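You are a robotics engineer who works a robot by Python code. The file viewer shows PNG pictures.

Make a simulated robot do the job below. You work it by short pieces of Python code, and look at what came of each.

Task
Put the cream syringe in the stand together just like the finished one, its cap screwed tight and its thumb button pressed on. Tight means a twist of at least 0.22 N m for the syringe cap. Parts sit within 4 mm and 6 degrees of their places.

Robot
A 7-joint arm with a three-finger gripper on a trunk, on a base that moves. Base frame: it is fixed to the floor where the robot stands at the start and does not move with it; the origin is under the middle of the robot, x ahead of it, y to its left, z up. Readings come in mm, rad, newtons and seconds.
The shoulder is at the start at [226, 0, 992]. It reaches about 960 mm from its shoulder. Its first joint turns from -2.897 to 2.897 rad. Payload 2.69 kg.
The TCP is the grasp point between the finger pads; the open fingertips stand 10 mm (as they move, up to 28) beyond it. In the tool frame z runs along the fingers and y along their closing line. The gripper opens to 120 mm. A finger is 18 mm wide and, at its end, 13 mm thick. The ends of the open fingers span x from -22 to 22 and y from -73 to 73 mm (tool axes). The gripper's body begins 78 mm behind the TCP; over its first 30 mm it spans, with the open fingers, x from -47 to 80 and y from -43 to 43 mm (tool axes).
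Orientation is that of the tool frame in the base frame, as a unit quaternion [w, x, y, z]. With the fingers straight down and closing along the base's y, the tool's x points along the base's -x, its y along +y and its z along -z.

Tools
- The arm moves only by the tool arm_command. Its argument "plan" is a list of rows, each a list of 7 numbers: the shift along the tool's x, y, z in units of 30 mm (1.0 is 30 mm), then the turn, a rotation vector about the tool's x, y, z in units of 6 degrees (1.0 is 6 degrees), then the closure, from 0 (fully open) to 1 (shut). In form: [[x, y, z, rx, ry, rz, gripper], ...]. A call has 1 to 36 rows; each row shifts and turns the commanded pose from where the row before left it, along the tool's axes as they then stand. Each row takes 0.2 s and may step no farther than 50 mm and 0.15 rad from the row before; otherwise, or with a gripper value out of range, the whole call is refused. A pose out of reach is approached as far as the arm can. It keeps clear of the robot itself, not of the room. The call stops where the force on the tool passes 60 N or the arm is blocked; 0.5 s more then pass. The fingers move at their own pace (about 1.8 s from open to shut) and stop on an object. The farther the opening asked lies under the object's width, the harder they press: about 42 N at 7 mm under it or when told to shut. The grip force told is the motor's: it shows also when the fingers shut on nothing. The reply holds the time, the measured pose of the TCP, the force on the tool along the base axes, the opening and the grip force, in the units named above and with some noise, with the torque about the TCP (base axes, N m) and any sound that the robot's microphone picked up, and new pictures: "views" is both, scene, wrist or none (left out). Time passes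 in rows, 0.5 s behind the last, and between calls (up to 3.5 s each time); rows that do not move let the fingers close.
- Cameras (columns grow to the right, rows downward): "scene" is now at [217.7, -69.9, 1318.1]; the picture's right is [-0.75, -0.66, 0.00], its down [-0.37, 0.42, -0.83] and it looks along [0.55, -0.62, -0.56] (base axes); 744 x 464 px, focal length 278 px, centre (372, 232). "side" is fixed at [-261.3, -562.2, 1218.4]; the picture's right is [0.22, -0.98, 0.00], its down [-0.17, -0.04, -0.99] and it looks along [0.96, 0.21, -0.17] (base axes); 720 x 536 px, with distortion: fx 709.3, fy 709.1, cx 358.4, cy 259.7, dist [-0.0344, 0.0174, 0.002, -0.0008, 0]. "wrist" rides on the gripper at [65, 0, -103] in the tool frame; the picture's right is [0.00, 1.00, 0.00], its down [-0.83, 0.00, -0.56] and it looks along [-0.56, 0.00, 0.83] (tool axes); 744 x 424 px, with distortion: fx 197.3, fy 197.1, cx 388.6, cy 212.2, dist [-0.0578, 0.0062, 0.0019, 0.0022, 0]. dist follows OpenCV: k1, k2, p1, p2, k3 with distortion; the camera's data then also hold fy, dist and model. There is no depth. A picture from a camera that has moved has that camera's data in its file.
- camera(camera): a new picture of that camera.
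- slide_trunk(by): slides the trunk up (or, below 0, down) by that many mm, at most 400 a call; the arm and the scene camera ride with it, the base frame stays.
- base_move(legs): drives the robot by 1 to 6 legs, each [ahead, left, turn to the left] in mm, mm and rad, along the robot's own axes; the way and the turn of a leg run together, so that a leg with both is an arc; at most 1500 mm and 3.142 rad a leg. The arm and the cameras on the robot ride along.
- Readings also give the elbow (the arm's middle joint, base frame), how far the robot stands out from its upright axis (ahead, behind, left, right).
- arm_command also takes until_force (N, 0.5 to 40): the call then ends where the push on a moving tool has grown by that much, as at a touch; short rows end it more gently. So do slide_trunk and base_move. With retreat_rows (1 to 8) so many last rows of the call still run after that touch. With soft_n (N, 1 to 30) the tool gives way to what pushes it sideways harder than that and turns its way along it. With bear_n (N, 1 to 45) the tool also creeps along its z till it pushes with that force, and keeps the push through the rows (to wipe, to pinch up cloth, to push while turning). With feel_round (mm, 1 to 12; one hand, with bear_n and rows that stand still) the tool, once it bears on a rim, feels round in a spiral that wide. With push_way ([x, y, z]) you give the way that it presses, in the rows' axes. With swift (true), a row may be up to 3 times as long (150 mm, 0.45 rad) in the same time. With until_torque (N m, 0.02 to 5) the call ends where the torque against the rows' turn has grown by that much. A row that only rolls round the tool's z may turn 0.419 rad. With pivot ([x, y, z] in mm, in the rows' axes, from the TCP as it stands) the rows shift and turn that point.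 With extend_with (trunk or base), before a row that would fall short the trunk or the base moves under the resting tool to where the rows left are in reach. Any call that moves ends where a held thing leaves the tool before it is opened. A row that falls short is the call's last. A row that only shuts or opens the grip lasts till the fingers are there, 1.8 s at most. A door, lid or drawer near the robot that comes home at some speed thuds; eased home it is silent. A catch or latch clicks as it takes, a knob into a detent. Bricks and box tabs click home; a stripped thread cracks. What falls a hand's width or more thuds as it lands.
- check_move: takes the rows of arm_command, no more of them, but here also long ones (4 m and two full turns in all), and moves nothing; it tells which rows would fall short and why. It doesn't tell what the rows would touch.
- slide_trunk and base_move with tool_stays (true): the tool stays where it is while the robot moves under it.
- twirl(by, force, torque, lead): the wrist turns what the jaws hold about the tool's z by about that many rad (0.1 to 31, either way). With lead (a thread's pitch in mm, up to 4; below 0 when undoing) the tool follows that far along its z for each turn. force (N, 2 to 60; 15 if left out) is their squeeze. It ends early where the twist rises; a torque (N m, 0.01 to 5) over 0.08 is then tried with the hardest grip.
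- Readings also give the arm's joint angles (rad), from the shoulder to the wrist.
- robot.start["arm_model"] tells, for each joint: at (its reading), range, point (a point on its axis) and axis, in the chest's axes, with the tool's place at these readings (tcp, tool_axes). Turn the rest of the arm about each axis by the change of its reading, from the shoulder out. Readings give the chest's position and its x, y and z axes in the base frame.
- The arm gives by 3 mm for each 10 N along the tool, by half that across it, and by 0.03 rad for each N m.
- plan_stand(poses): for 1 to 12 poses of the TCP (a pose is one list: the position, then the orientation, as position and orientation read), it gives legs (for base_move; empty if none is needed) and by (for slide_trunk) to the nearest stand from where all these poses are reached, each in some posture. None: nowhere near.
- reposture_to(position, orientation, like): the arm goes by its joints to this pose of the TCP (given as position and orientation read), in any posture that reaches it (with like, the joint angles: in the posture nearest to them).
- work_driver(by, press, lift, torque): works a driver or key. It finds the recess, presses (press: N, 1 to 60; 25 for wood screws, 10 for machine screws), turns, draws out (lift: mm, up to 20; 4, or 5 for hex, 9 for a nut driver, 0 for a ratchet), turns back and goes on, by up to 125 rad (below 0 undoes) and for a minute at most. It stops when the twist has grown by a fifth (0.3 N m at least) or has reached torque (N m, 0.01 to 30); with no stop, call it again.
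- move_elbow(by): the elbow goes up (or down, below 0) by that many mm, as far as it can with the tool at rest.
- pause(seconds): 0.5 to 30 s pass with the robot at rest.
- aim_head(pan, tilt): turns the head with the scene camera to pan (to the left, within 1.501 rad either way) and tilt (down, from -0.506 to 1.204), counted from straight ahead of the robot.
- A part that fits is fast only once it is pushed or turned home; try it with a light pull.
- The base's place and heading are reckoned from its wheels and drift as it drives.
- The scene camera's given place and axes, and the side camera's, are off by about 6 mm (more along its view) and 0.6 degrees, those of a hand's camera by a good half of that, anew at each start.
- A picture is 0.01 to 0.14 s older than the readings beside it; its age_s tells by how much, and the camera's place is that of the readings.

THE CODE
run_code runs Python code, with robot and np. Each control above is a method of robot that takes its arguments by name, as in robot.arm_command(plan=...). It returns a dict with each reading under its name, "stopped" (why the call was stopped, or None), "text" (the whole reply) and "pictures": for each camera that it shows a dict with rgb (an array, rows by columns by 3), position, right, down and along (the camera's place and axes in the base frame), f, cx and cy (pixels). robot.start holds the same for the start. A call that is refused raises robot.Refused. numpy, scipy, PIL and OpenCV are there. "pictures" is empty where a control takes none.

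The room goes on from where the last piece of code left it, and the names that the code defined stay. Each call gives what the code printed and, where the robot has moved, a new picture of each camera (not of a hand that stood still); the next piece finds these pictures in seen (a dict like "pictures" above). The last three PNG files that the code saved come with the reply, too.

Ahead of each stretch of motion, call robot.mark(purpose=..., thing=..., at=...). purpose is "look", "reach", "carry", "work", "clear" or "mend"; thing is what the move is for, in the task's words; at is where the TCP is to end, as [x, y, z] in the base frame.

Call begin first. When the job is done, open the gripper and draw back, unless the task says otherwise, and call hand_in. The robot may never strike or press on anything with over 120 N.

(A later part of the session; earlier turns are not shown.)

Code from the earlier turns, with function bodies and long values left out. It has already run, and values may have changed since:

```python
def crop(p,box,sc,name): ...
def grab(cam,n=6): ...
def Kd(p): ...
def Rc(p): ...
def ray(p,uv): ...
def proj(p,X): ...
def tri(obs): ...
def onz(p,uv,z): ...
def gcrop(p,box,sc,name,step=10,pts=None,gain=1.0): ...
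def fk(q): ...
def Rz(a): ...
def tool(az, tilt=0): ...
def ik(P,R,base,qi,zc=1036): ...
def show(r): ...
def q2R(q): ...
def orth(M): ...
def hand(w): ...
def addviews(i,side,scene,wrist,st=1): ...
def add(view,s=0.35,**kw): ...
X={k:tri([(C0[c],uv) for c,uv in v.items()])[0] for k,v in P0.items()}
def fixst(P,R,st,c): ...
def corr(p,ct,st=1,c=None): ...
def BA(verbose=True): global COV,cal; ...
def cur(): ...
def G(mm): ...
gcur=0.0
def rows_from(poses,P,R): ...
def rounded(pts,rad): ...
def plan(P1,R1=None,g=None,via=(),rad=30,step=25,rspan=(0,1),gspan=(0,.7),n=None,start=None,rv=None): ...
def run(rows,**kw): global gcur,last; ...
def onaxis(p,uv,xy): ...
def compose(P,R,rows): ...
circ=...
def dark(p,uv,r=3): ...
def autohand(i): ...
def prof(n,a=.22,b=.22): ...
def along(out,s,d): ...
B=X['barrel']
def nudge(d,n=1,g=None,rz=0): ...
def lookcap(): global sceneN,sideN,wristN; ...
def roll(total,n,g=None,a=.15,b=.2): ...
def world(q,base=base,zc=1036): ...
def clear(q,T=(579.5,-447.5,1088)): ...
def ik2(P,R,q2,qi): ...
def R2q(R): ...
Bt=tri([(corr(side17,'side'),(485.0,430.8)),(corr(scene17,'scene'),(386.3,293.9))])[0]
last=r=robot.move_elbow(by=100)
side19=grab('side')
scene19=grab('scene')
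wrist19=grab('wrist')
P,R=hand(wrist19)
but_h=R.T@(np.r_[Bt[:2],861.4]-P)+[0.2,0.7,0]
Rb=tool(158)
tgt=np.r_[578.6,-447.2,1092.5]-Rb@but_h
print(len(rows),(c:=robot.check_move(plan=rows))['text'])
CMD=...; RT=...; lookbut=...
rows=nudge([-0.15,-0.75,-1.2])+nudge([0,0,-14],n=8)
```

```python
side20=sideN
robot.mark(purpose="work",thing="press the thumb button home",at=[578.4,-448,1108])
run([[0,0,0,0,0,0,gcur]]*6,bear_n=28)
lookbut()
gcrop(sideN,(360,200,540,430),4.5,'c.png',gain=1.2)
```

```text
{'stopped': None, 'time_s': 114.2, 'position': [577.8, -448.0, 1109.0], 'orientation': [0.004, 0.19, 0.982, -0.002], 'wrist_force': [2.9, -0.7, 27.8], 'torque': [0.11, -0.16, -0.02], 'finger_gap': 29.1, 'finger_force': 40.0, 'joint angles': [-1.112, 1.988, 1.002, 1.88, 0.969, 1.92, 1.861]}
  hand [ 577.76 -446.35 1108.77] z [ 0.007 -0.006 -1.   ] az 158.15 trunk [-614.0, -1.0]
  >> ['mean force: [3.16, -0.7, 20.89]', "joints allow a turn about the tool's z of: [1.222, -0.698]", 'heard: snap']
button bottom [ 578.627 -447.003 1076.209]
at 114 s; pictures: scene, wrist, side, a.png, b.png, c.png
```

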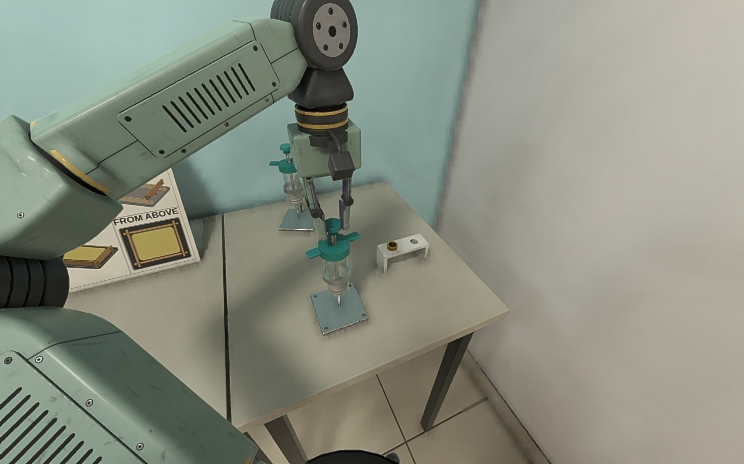

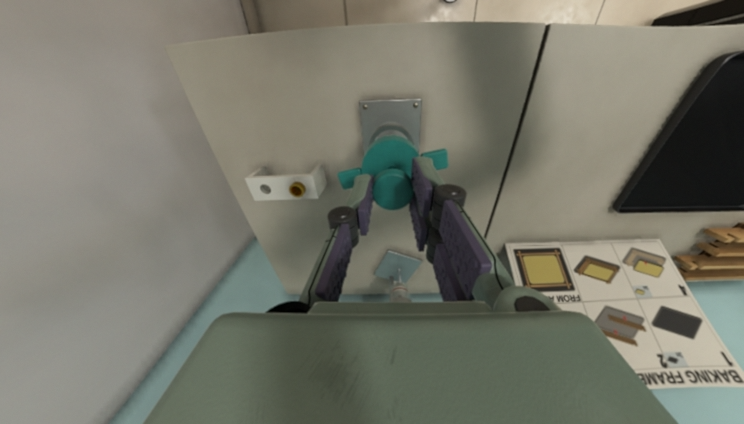

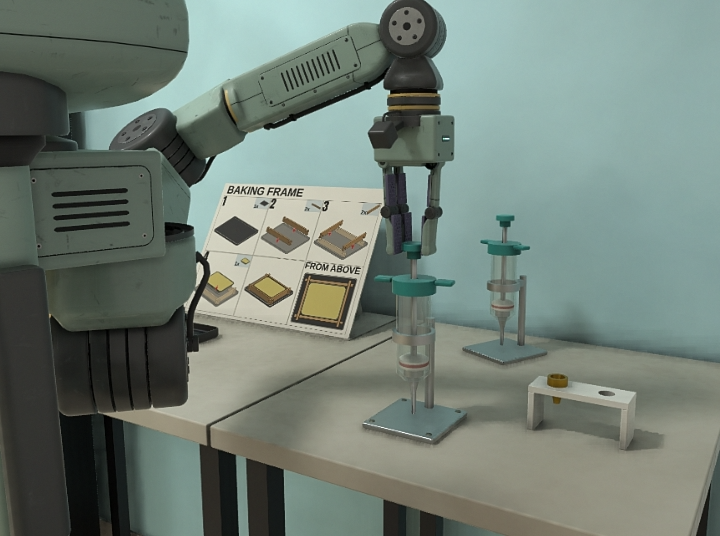

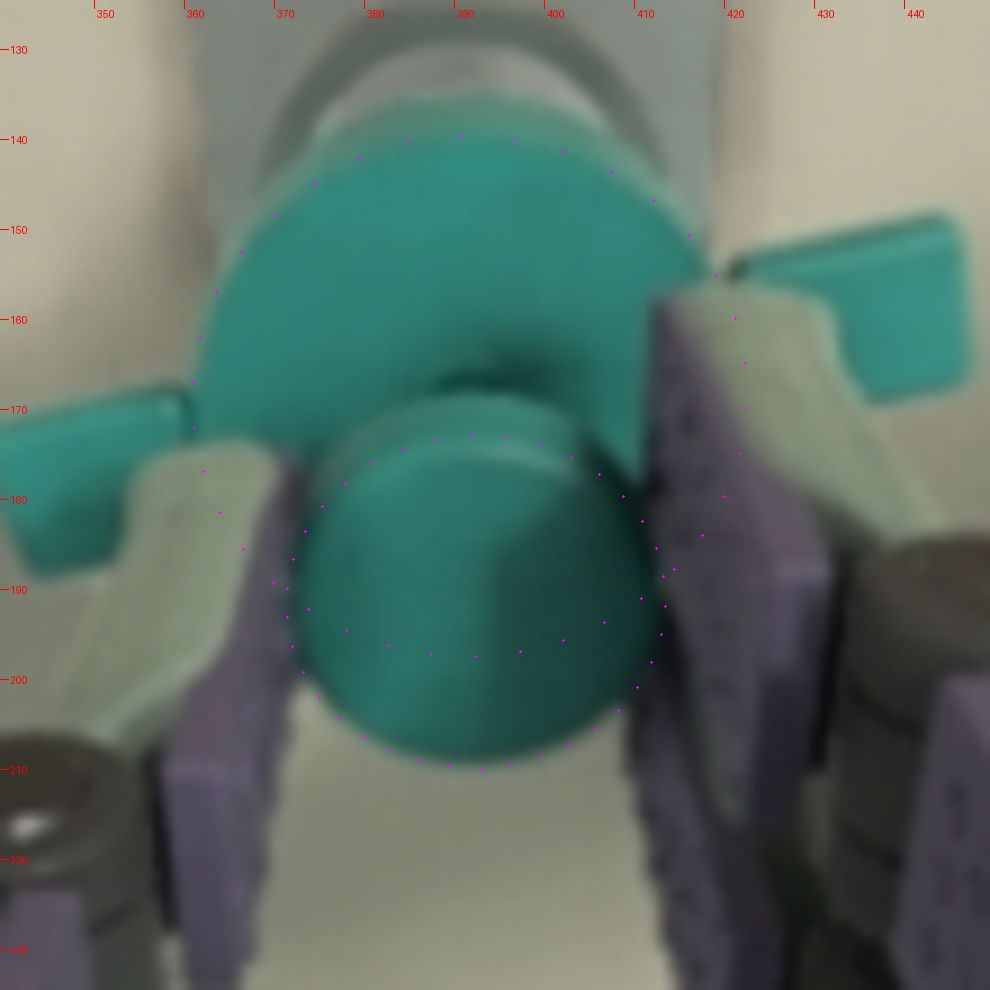

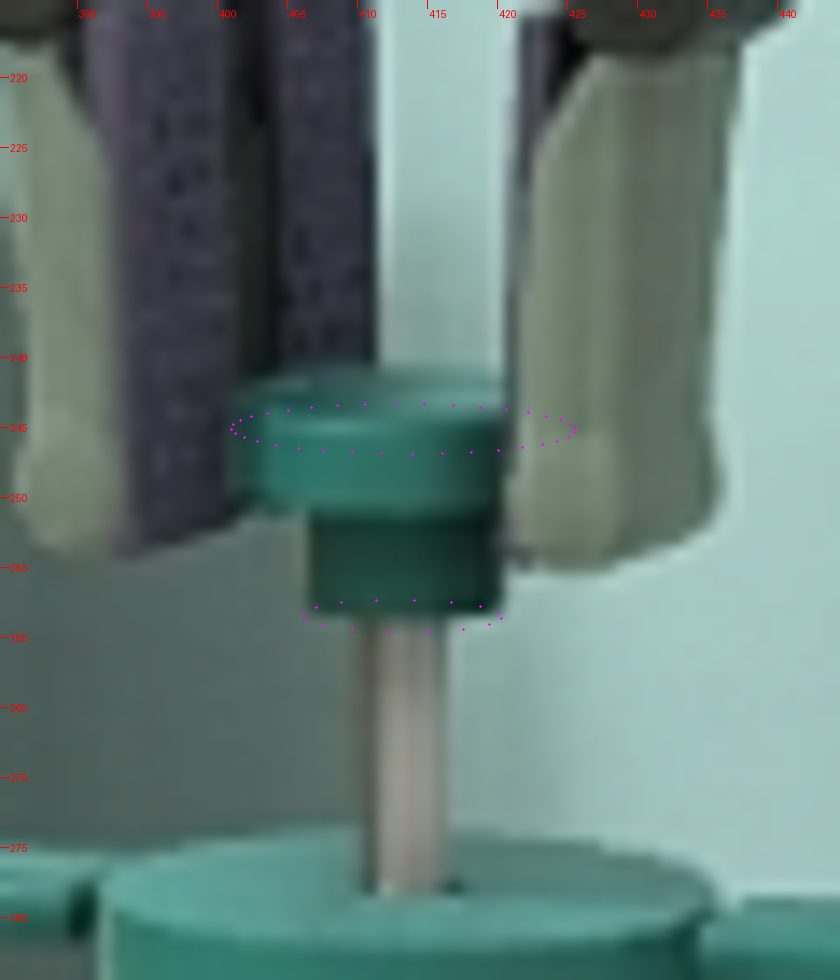

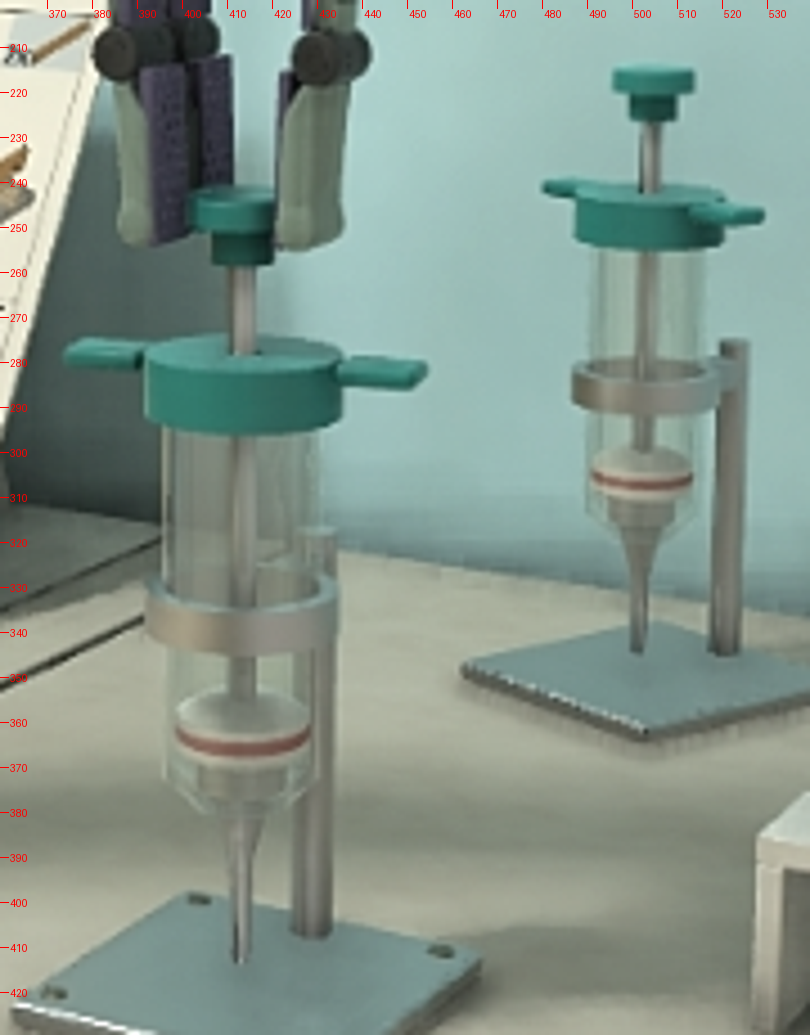

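```python
side21=sideN
robot.mark(purpose="work",thing="try the thumb button with a light pull",at=[578.4,-448,1112])
run(nudge([0,0,11.5],n=4))
side22=grab('side')
def redv(p):
    a=p['rgb'][350:375,405:421].astype(float);k=np.clip((a[...,0]-a[...,1]).mean(1)-8,0,None);return 350+(k*np.arange(25)).sum()/k.sum()
def tealv(p):
    a=p['rgb'][225:266,410:417].astype(float);k=np.clip(((a[...,1]-a[...,0])/(a[...,1]+1)).mean(1)-.2,0,.2);return 225+(k*np.arange(41)).sum()/k.sum()
for p in (side19,side20,side21,side22): print(round(redv(p),2),round(tealv(p),2))
gcrop(side22,(360,200,540,430),4.5,'c.png',gain=1.2)
```

```text
{'stopped': None, 'time_s': 115.3, 'position': [578.9, -448.5, 1111.5], 'orientation': [0.002, 0.191, 0.982, -0.002], 'wrist_force': [1.2, -1.5, 0.5], 'torque': [-0.03, -0.07, 0.0], 'finger_gap': 29.1, 'finger_force': 39.8, 'joint angles': [-1.112, 1.988, 0.997, 1.876, 0.965, 1.927, 1.861]}
  hand [ 577.96 -446.78 1108.7 ] z [ 0.001 -0.003 -1.   ] az 157.97 trunk [-614.0, -1.0]
  >> ["joints allow a turn about the tool's z of: [1.047, -0.524]"]
code50:9: RuntimeWarning: invalid value encountered in scalar divide
  a=p['rgb'][225:266,410:417].astype(float);k=np.clip(((a[...,1]-a[...,0])/(a[...,1]+1)).mean(1)-.2,0,.2);return 225+(k*np.arange(41)).sum()/k.sum()
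365.27 nan
365.31 248.02
365.89 249.78
365.39 249.26
at 115 s; pictures: scene, wrist, side, c.png
```

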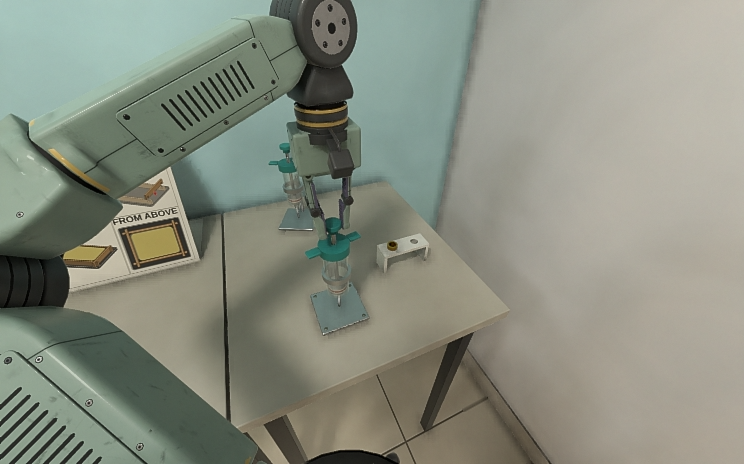

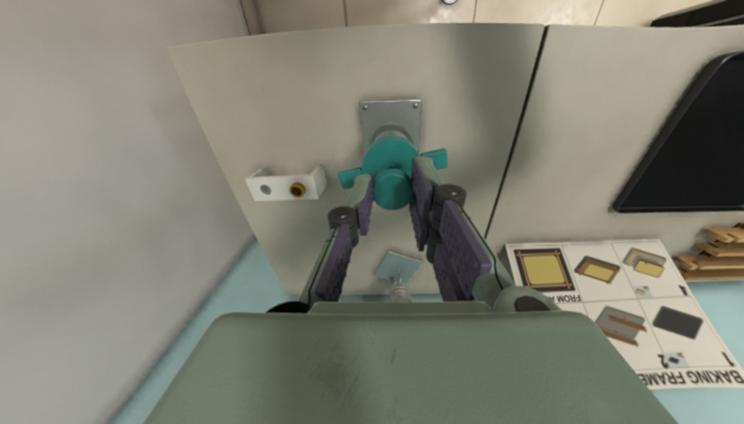

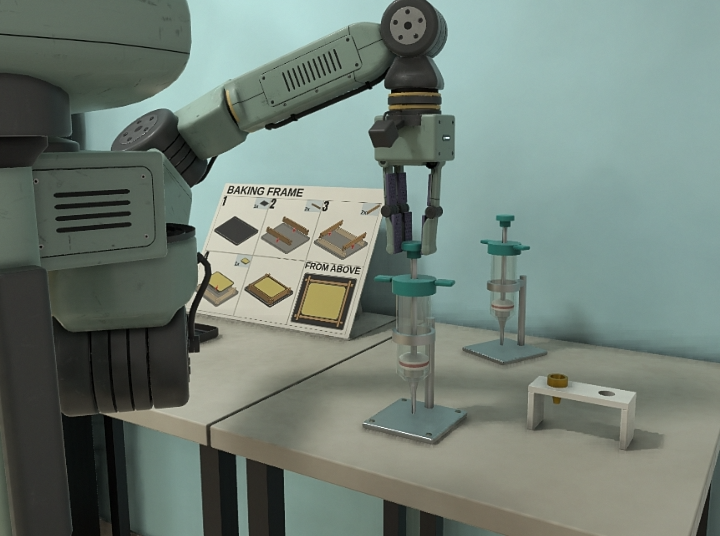

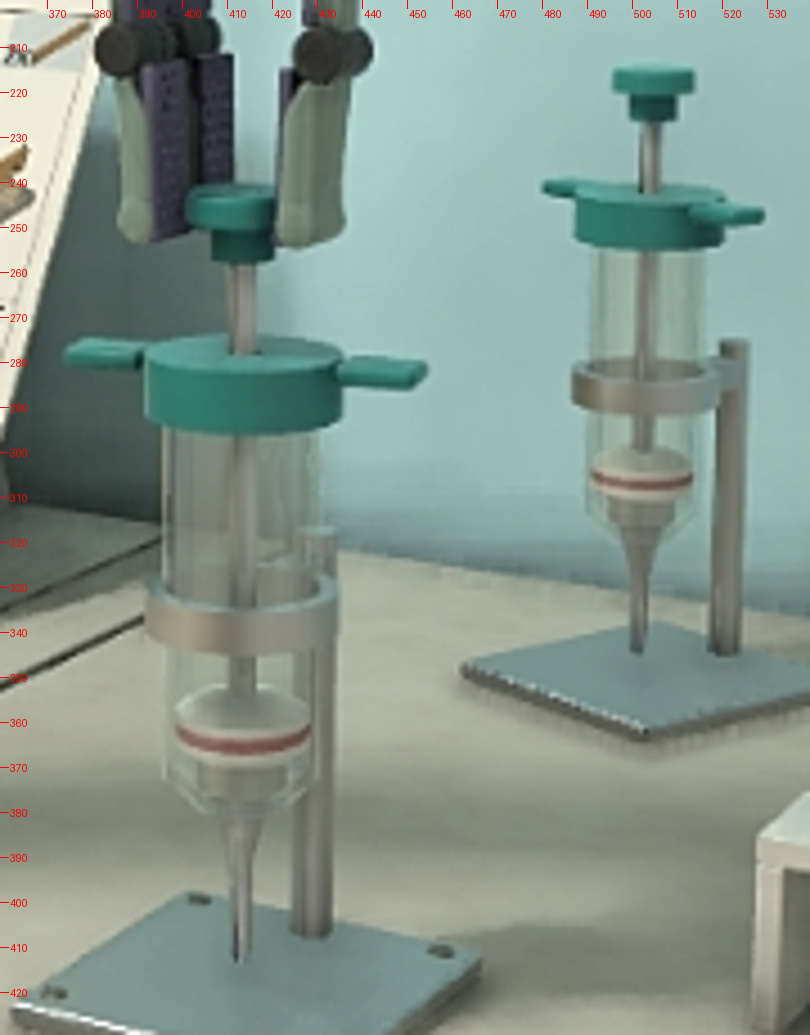

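```python
run(nudge([0,0,3.2],n=2))
side23=grab('side')
for p in (side22,side23): print(round(redv(p),2),round(tealv(p),2))
gcrop(side23,(360,200,540,430),4.5,'c.png',gain=1.2)
```

```text
{'stopped': None, 'time_s': 115.9, 'position': [578.5, -448.2, 1114.5], 'orientation': [0.001, 0.191, 0.982, -0.002], 'wrist_force': [2.3, -0.4, -2.2], 'torque': [-0.01, -0.16, -0.01], 'finger_gap': 29.1, 'finger_force': 40.0, 'joint angles': [-1.108, 1.991, 0.993, 1.869, 0.962, 1.932, 1.861]}
  hand [ 578.5  -447.3  1113.87] z [ 0.001 -0.004 -1.   ] az 158.05 trunk [-614.0, -1.0]
  >> ["joints allow a turn about the tool's z of: [1.047, -0.524]"]
365.39 249.26
363.11 246.84
at 116 s; pictures: scene, wrist, side, c.png
```

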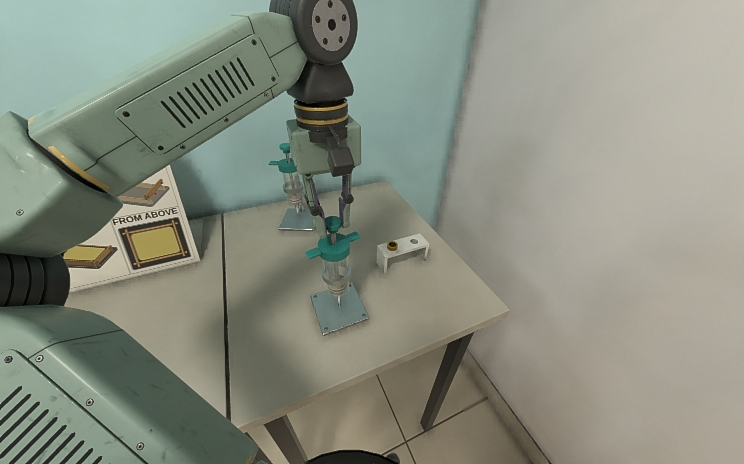

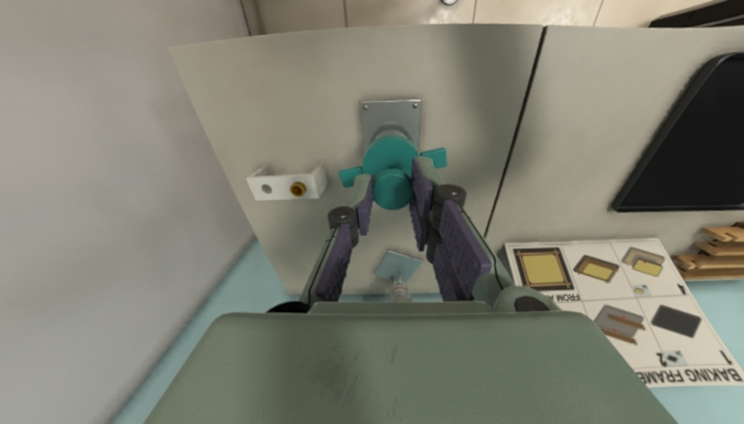

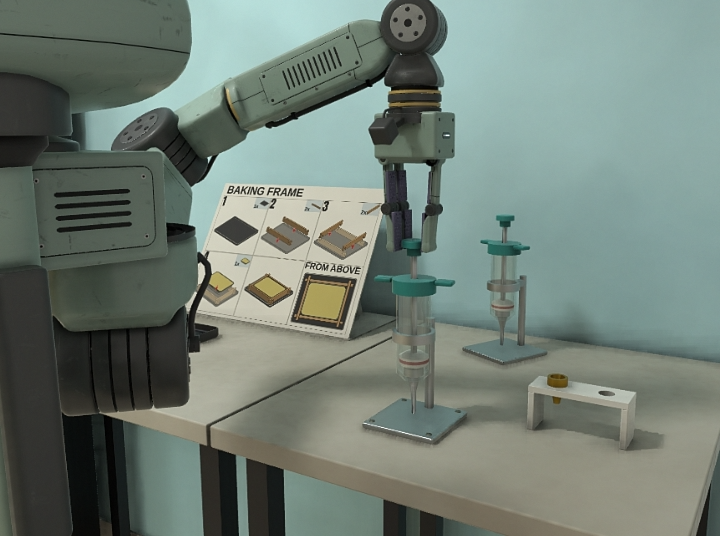

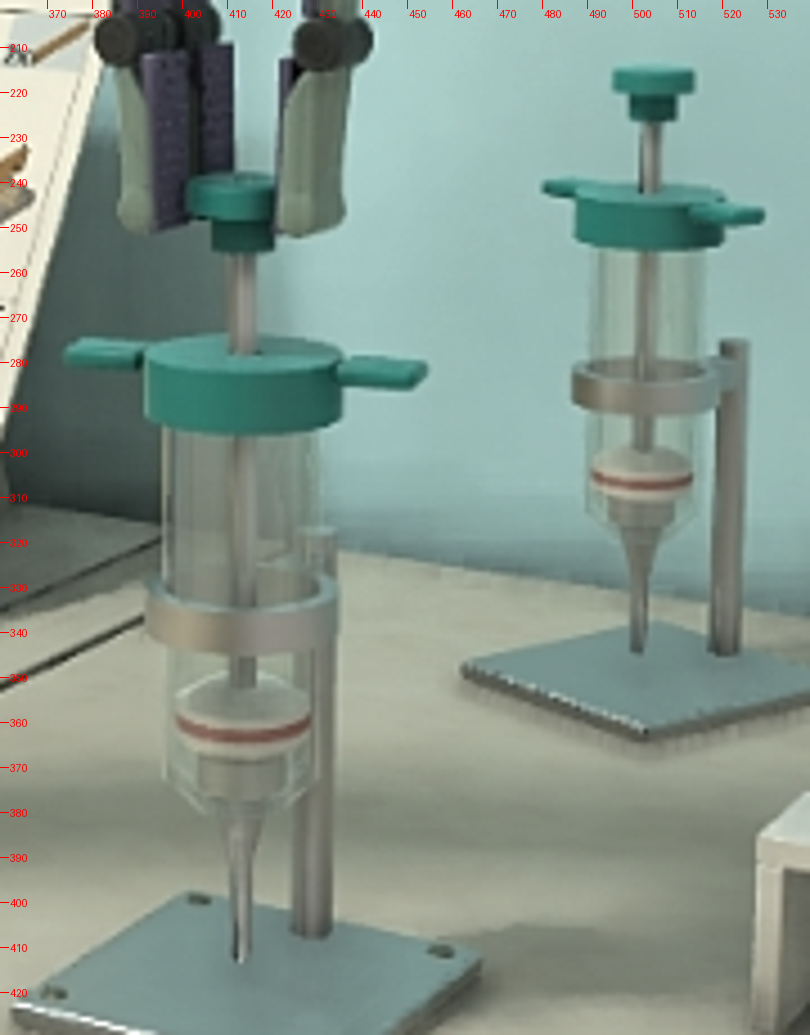

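```python
robot.mark(purpose="work",thing="plunger back onto the nozzle",at=[578.4,-448,1110])
run(nudge([0,0,-4.4],n=3))
print(redv(grab('side',3)))
P,R=cur();tgt=P+[-105,-15,18]
rows=[[0,0,0,0,0,0,G(56)]];gcur=G(56)
rows+=plan(tgt,R,0.0,via=[P+[0,0,24],P+[-45,14,24]],rad=[12,20],step=20,gspan=(0,.9),start=(P,R))
print(len(rows),(c:=robot.check_move(plan=rows))['text'])
if 'every row' in c['text']:
    robot.mark(purpose="clear",thing="finished cream syringe",at=list(tgt))
    run(rows)
    sideE=grab('side');sceneE=grab('scene')
    print(redv(sideE))
    gcrop(sideE,(350,200,650,460),3.6,'a.png',gain=1.2,step=20)
    gcrop(sceneE,(260,135,440,340),5,'b.png',gain=1.2,step=20)
```

```text
{'stopped': None, 'time_s': 116.8, 'position': [578.3, -447.7, 1109.9], 'orientation': [0.002, 0.191, 0.982, -0.002], 'wrist_force': [4.4, -1.5, 3.0], 'torque': [-0.03, -0.17, 0.0], 'finger_gap': 29.1, 'finger_force': 39.4, 'joint angles': [-1.11, 1.986, 0.997, 1.878, 0.965, 1.927, 1.859]}
  hand [ 578.35 -446.13 1109.78] z [ 0.001 -0.003 -1.   ] az 158.02 trunk [-614.0, -1.0]
  >> ["joints allow a turn about the tool's z of: [1.222, -0.524]"]
365.43225806451613
10 every row is in reach
{'stopped': None, 'time_s': 120.0, 'position': [472.2, -463.3, 1126.7], 'orientation': [0.003, 0.19, 0.982, 0.0], 'wrist_force': [-0.7, -0.1, -0.5], 'torque': [0.03, -0.01, 0.01], 'finger_gap': 119.9, 'finger_force': 0.1, 'joint angles': [-1.072, 2.107, 0.89, 2.012, 0.773, 1.847, 1.611]}
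  hand [ 472.36 -462.16 1125.86] z [ 0.006  0.003 -1.   ] az 157.96 trunk [-614.0, -1.0]
  >> ["joints allow a turn about the tool's z of: [1.571, -4.538]"]
365.28993288590607
at 120 s; pictures: scene, wrist, side, a.png, b.png
```

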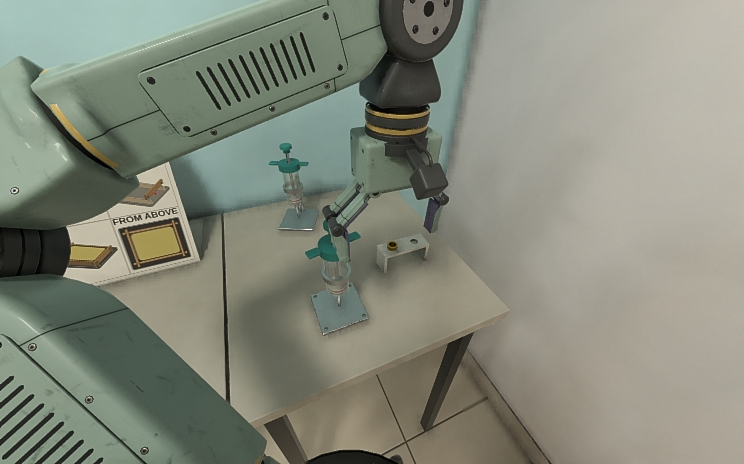

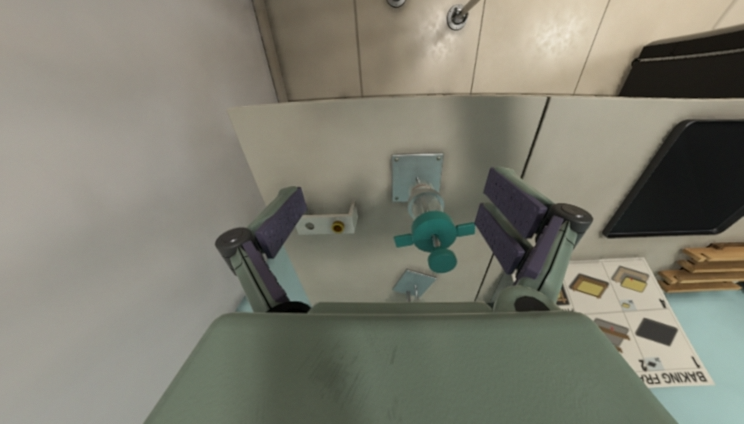

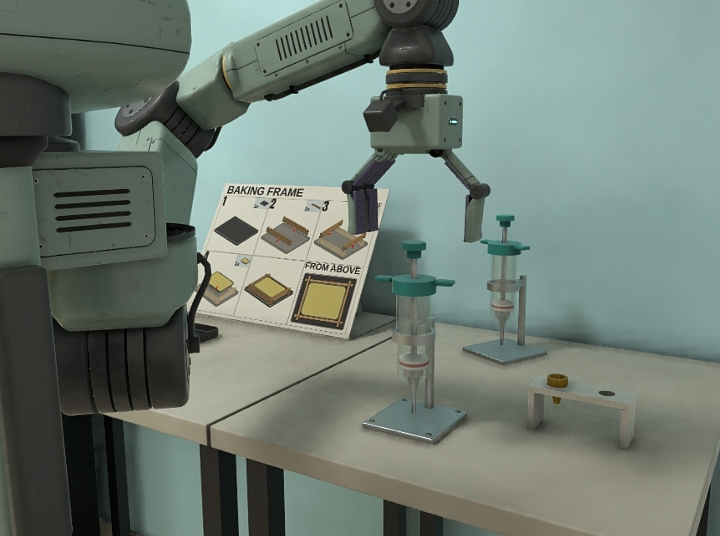

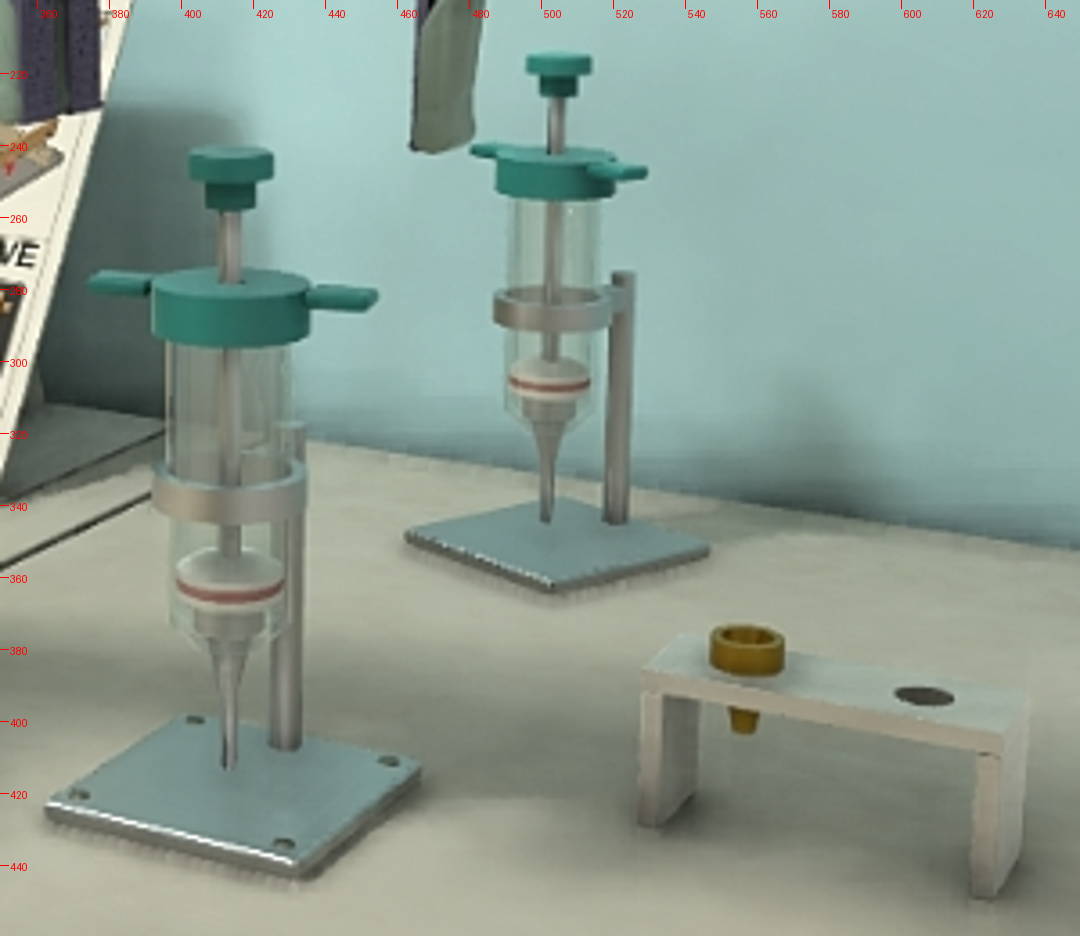

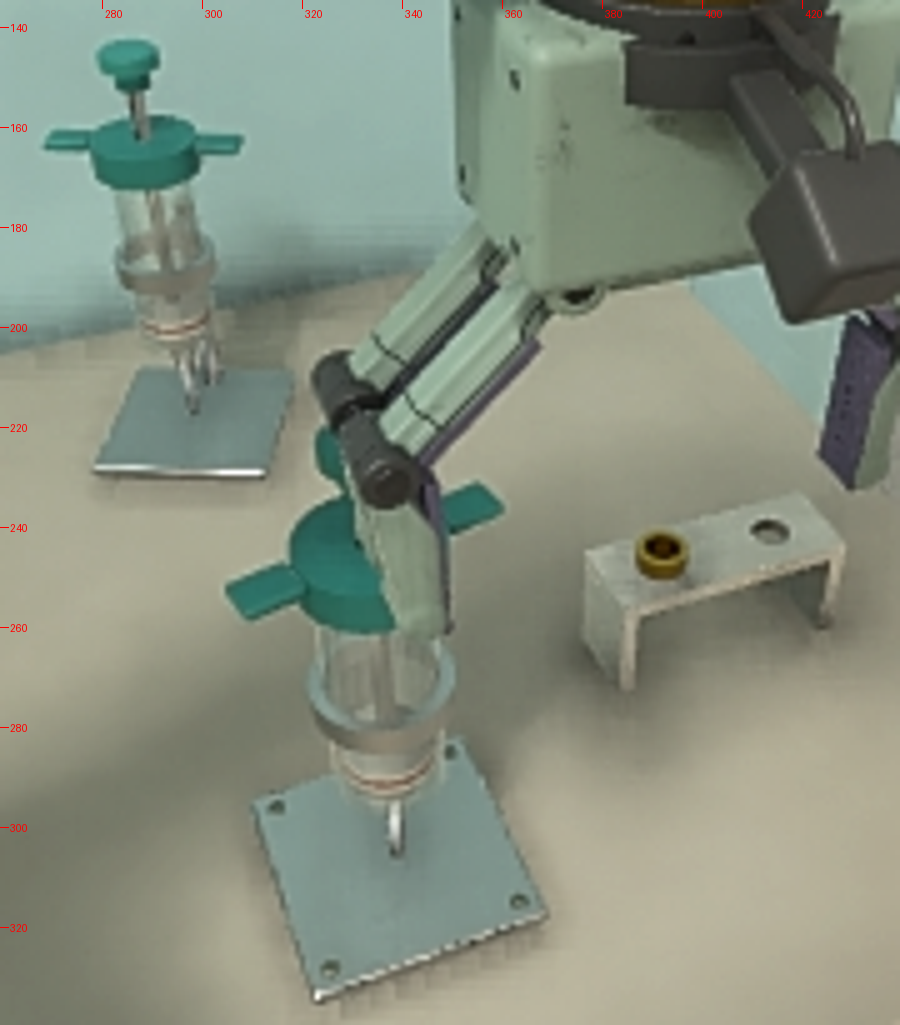

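```python
sd=corr(sideE,'side')
for n,a,b in [('button top',(413.7,242.0),(504.8,215.2)),('cap top',(413.6,277.7),(503.9,242.2)),('piston ring',(413.4,362.0),(502,305.4)),('nozzle tip',(412.6,413),(501.3,344.6))]:
    print(n,onaxis(sd,a,B),onaxis(sd,b,X['fcap']))
```

```text
button top (0.08, 1096.58) (0.48, 1097.6)
cap top (0.25, 1052.07) (0.2, 1052.84)
piston ring (0.78, 943.94) (-0.04, 945.87)
nozzle tip (0.28, 876.24) (0.68, 877.93)
at 120 s; pictures: none, as the robot has not moved
```

Request:
hand_in()

```text
Handed in.
```

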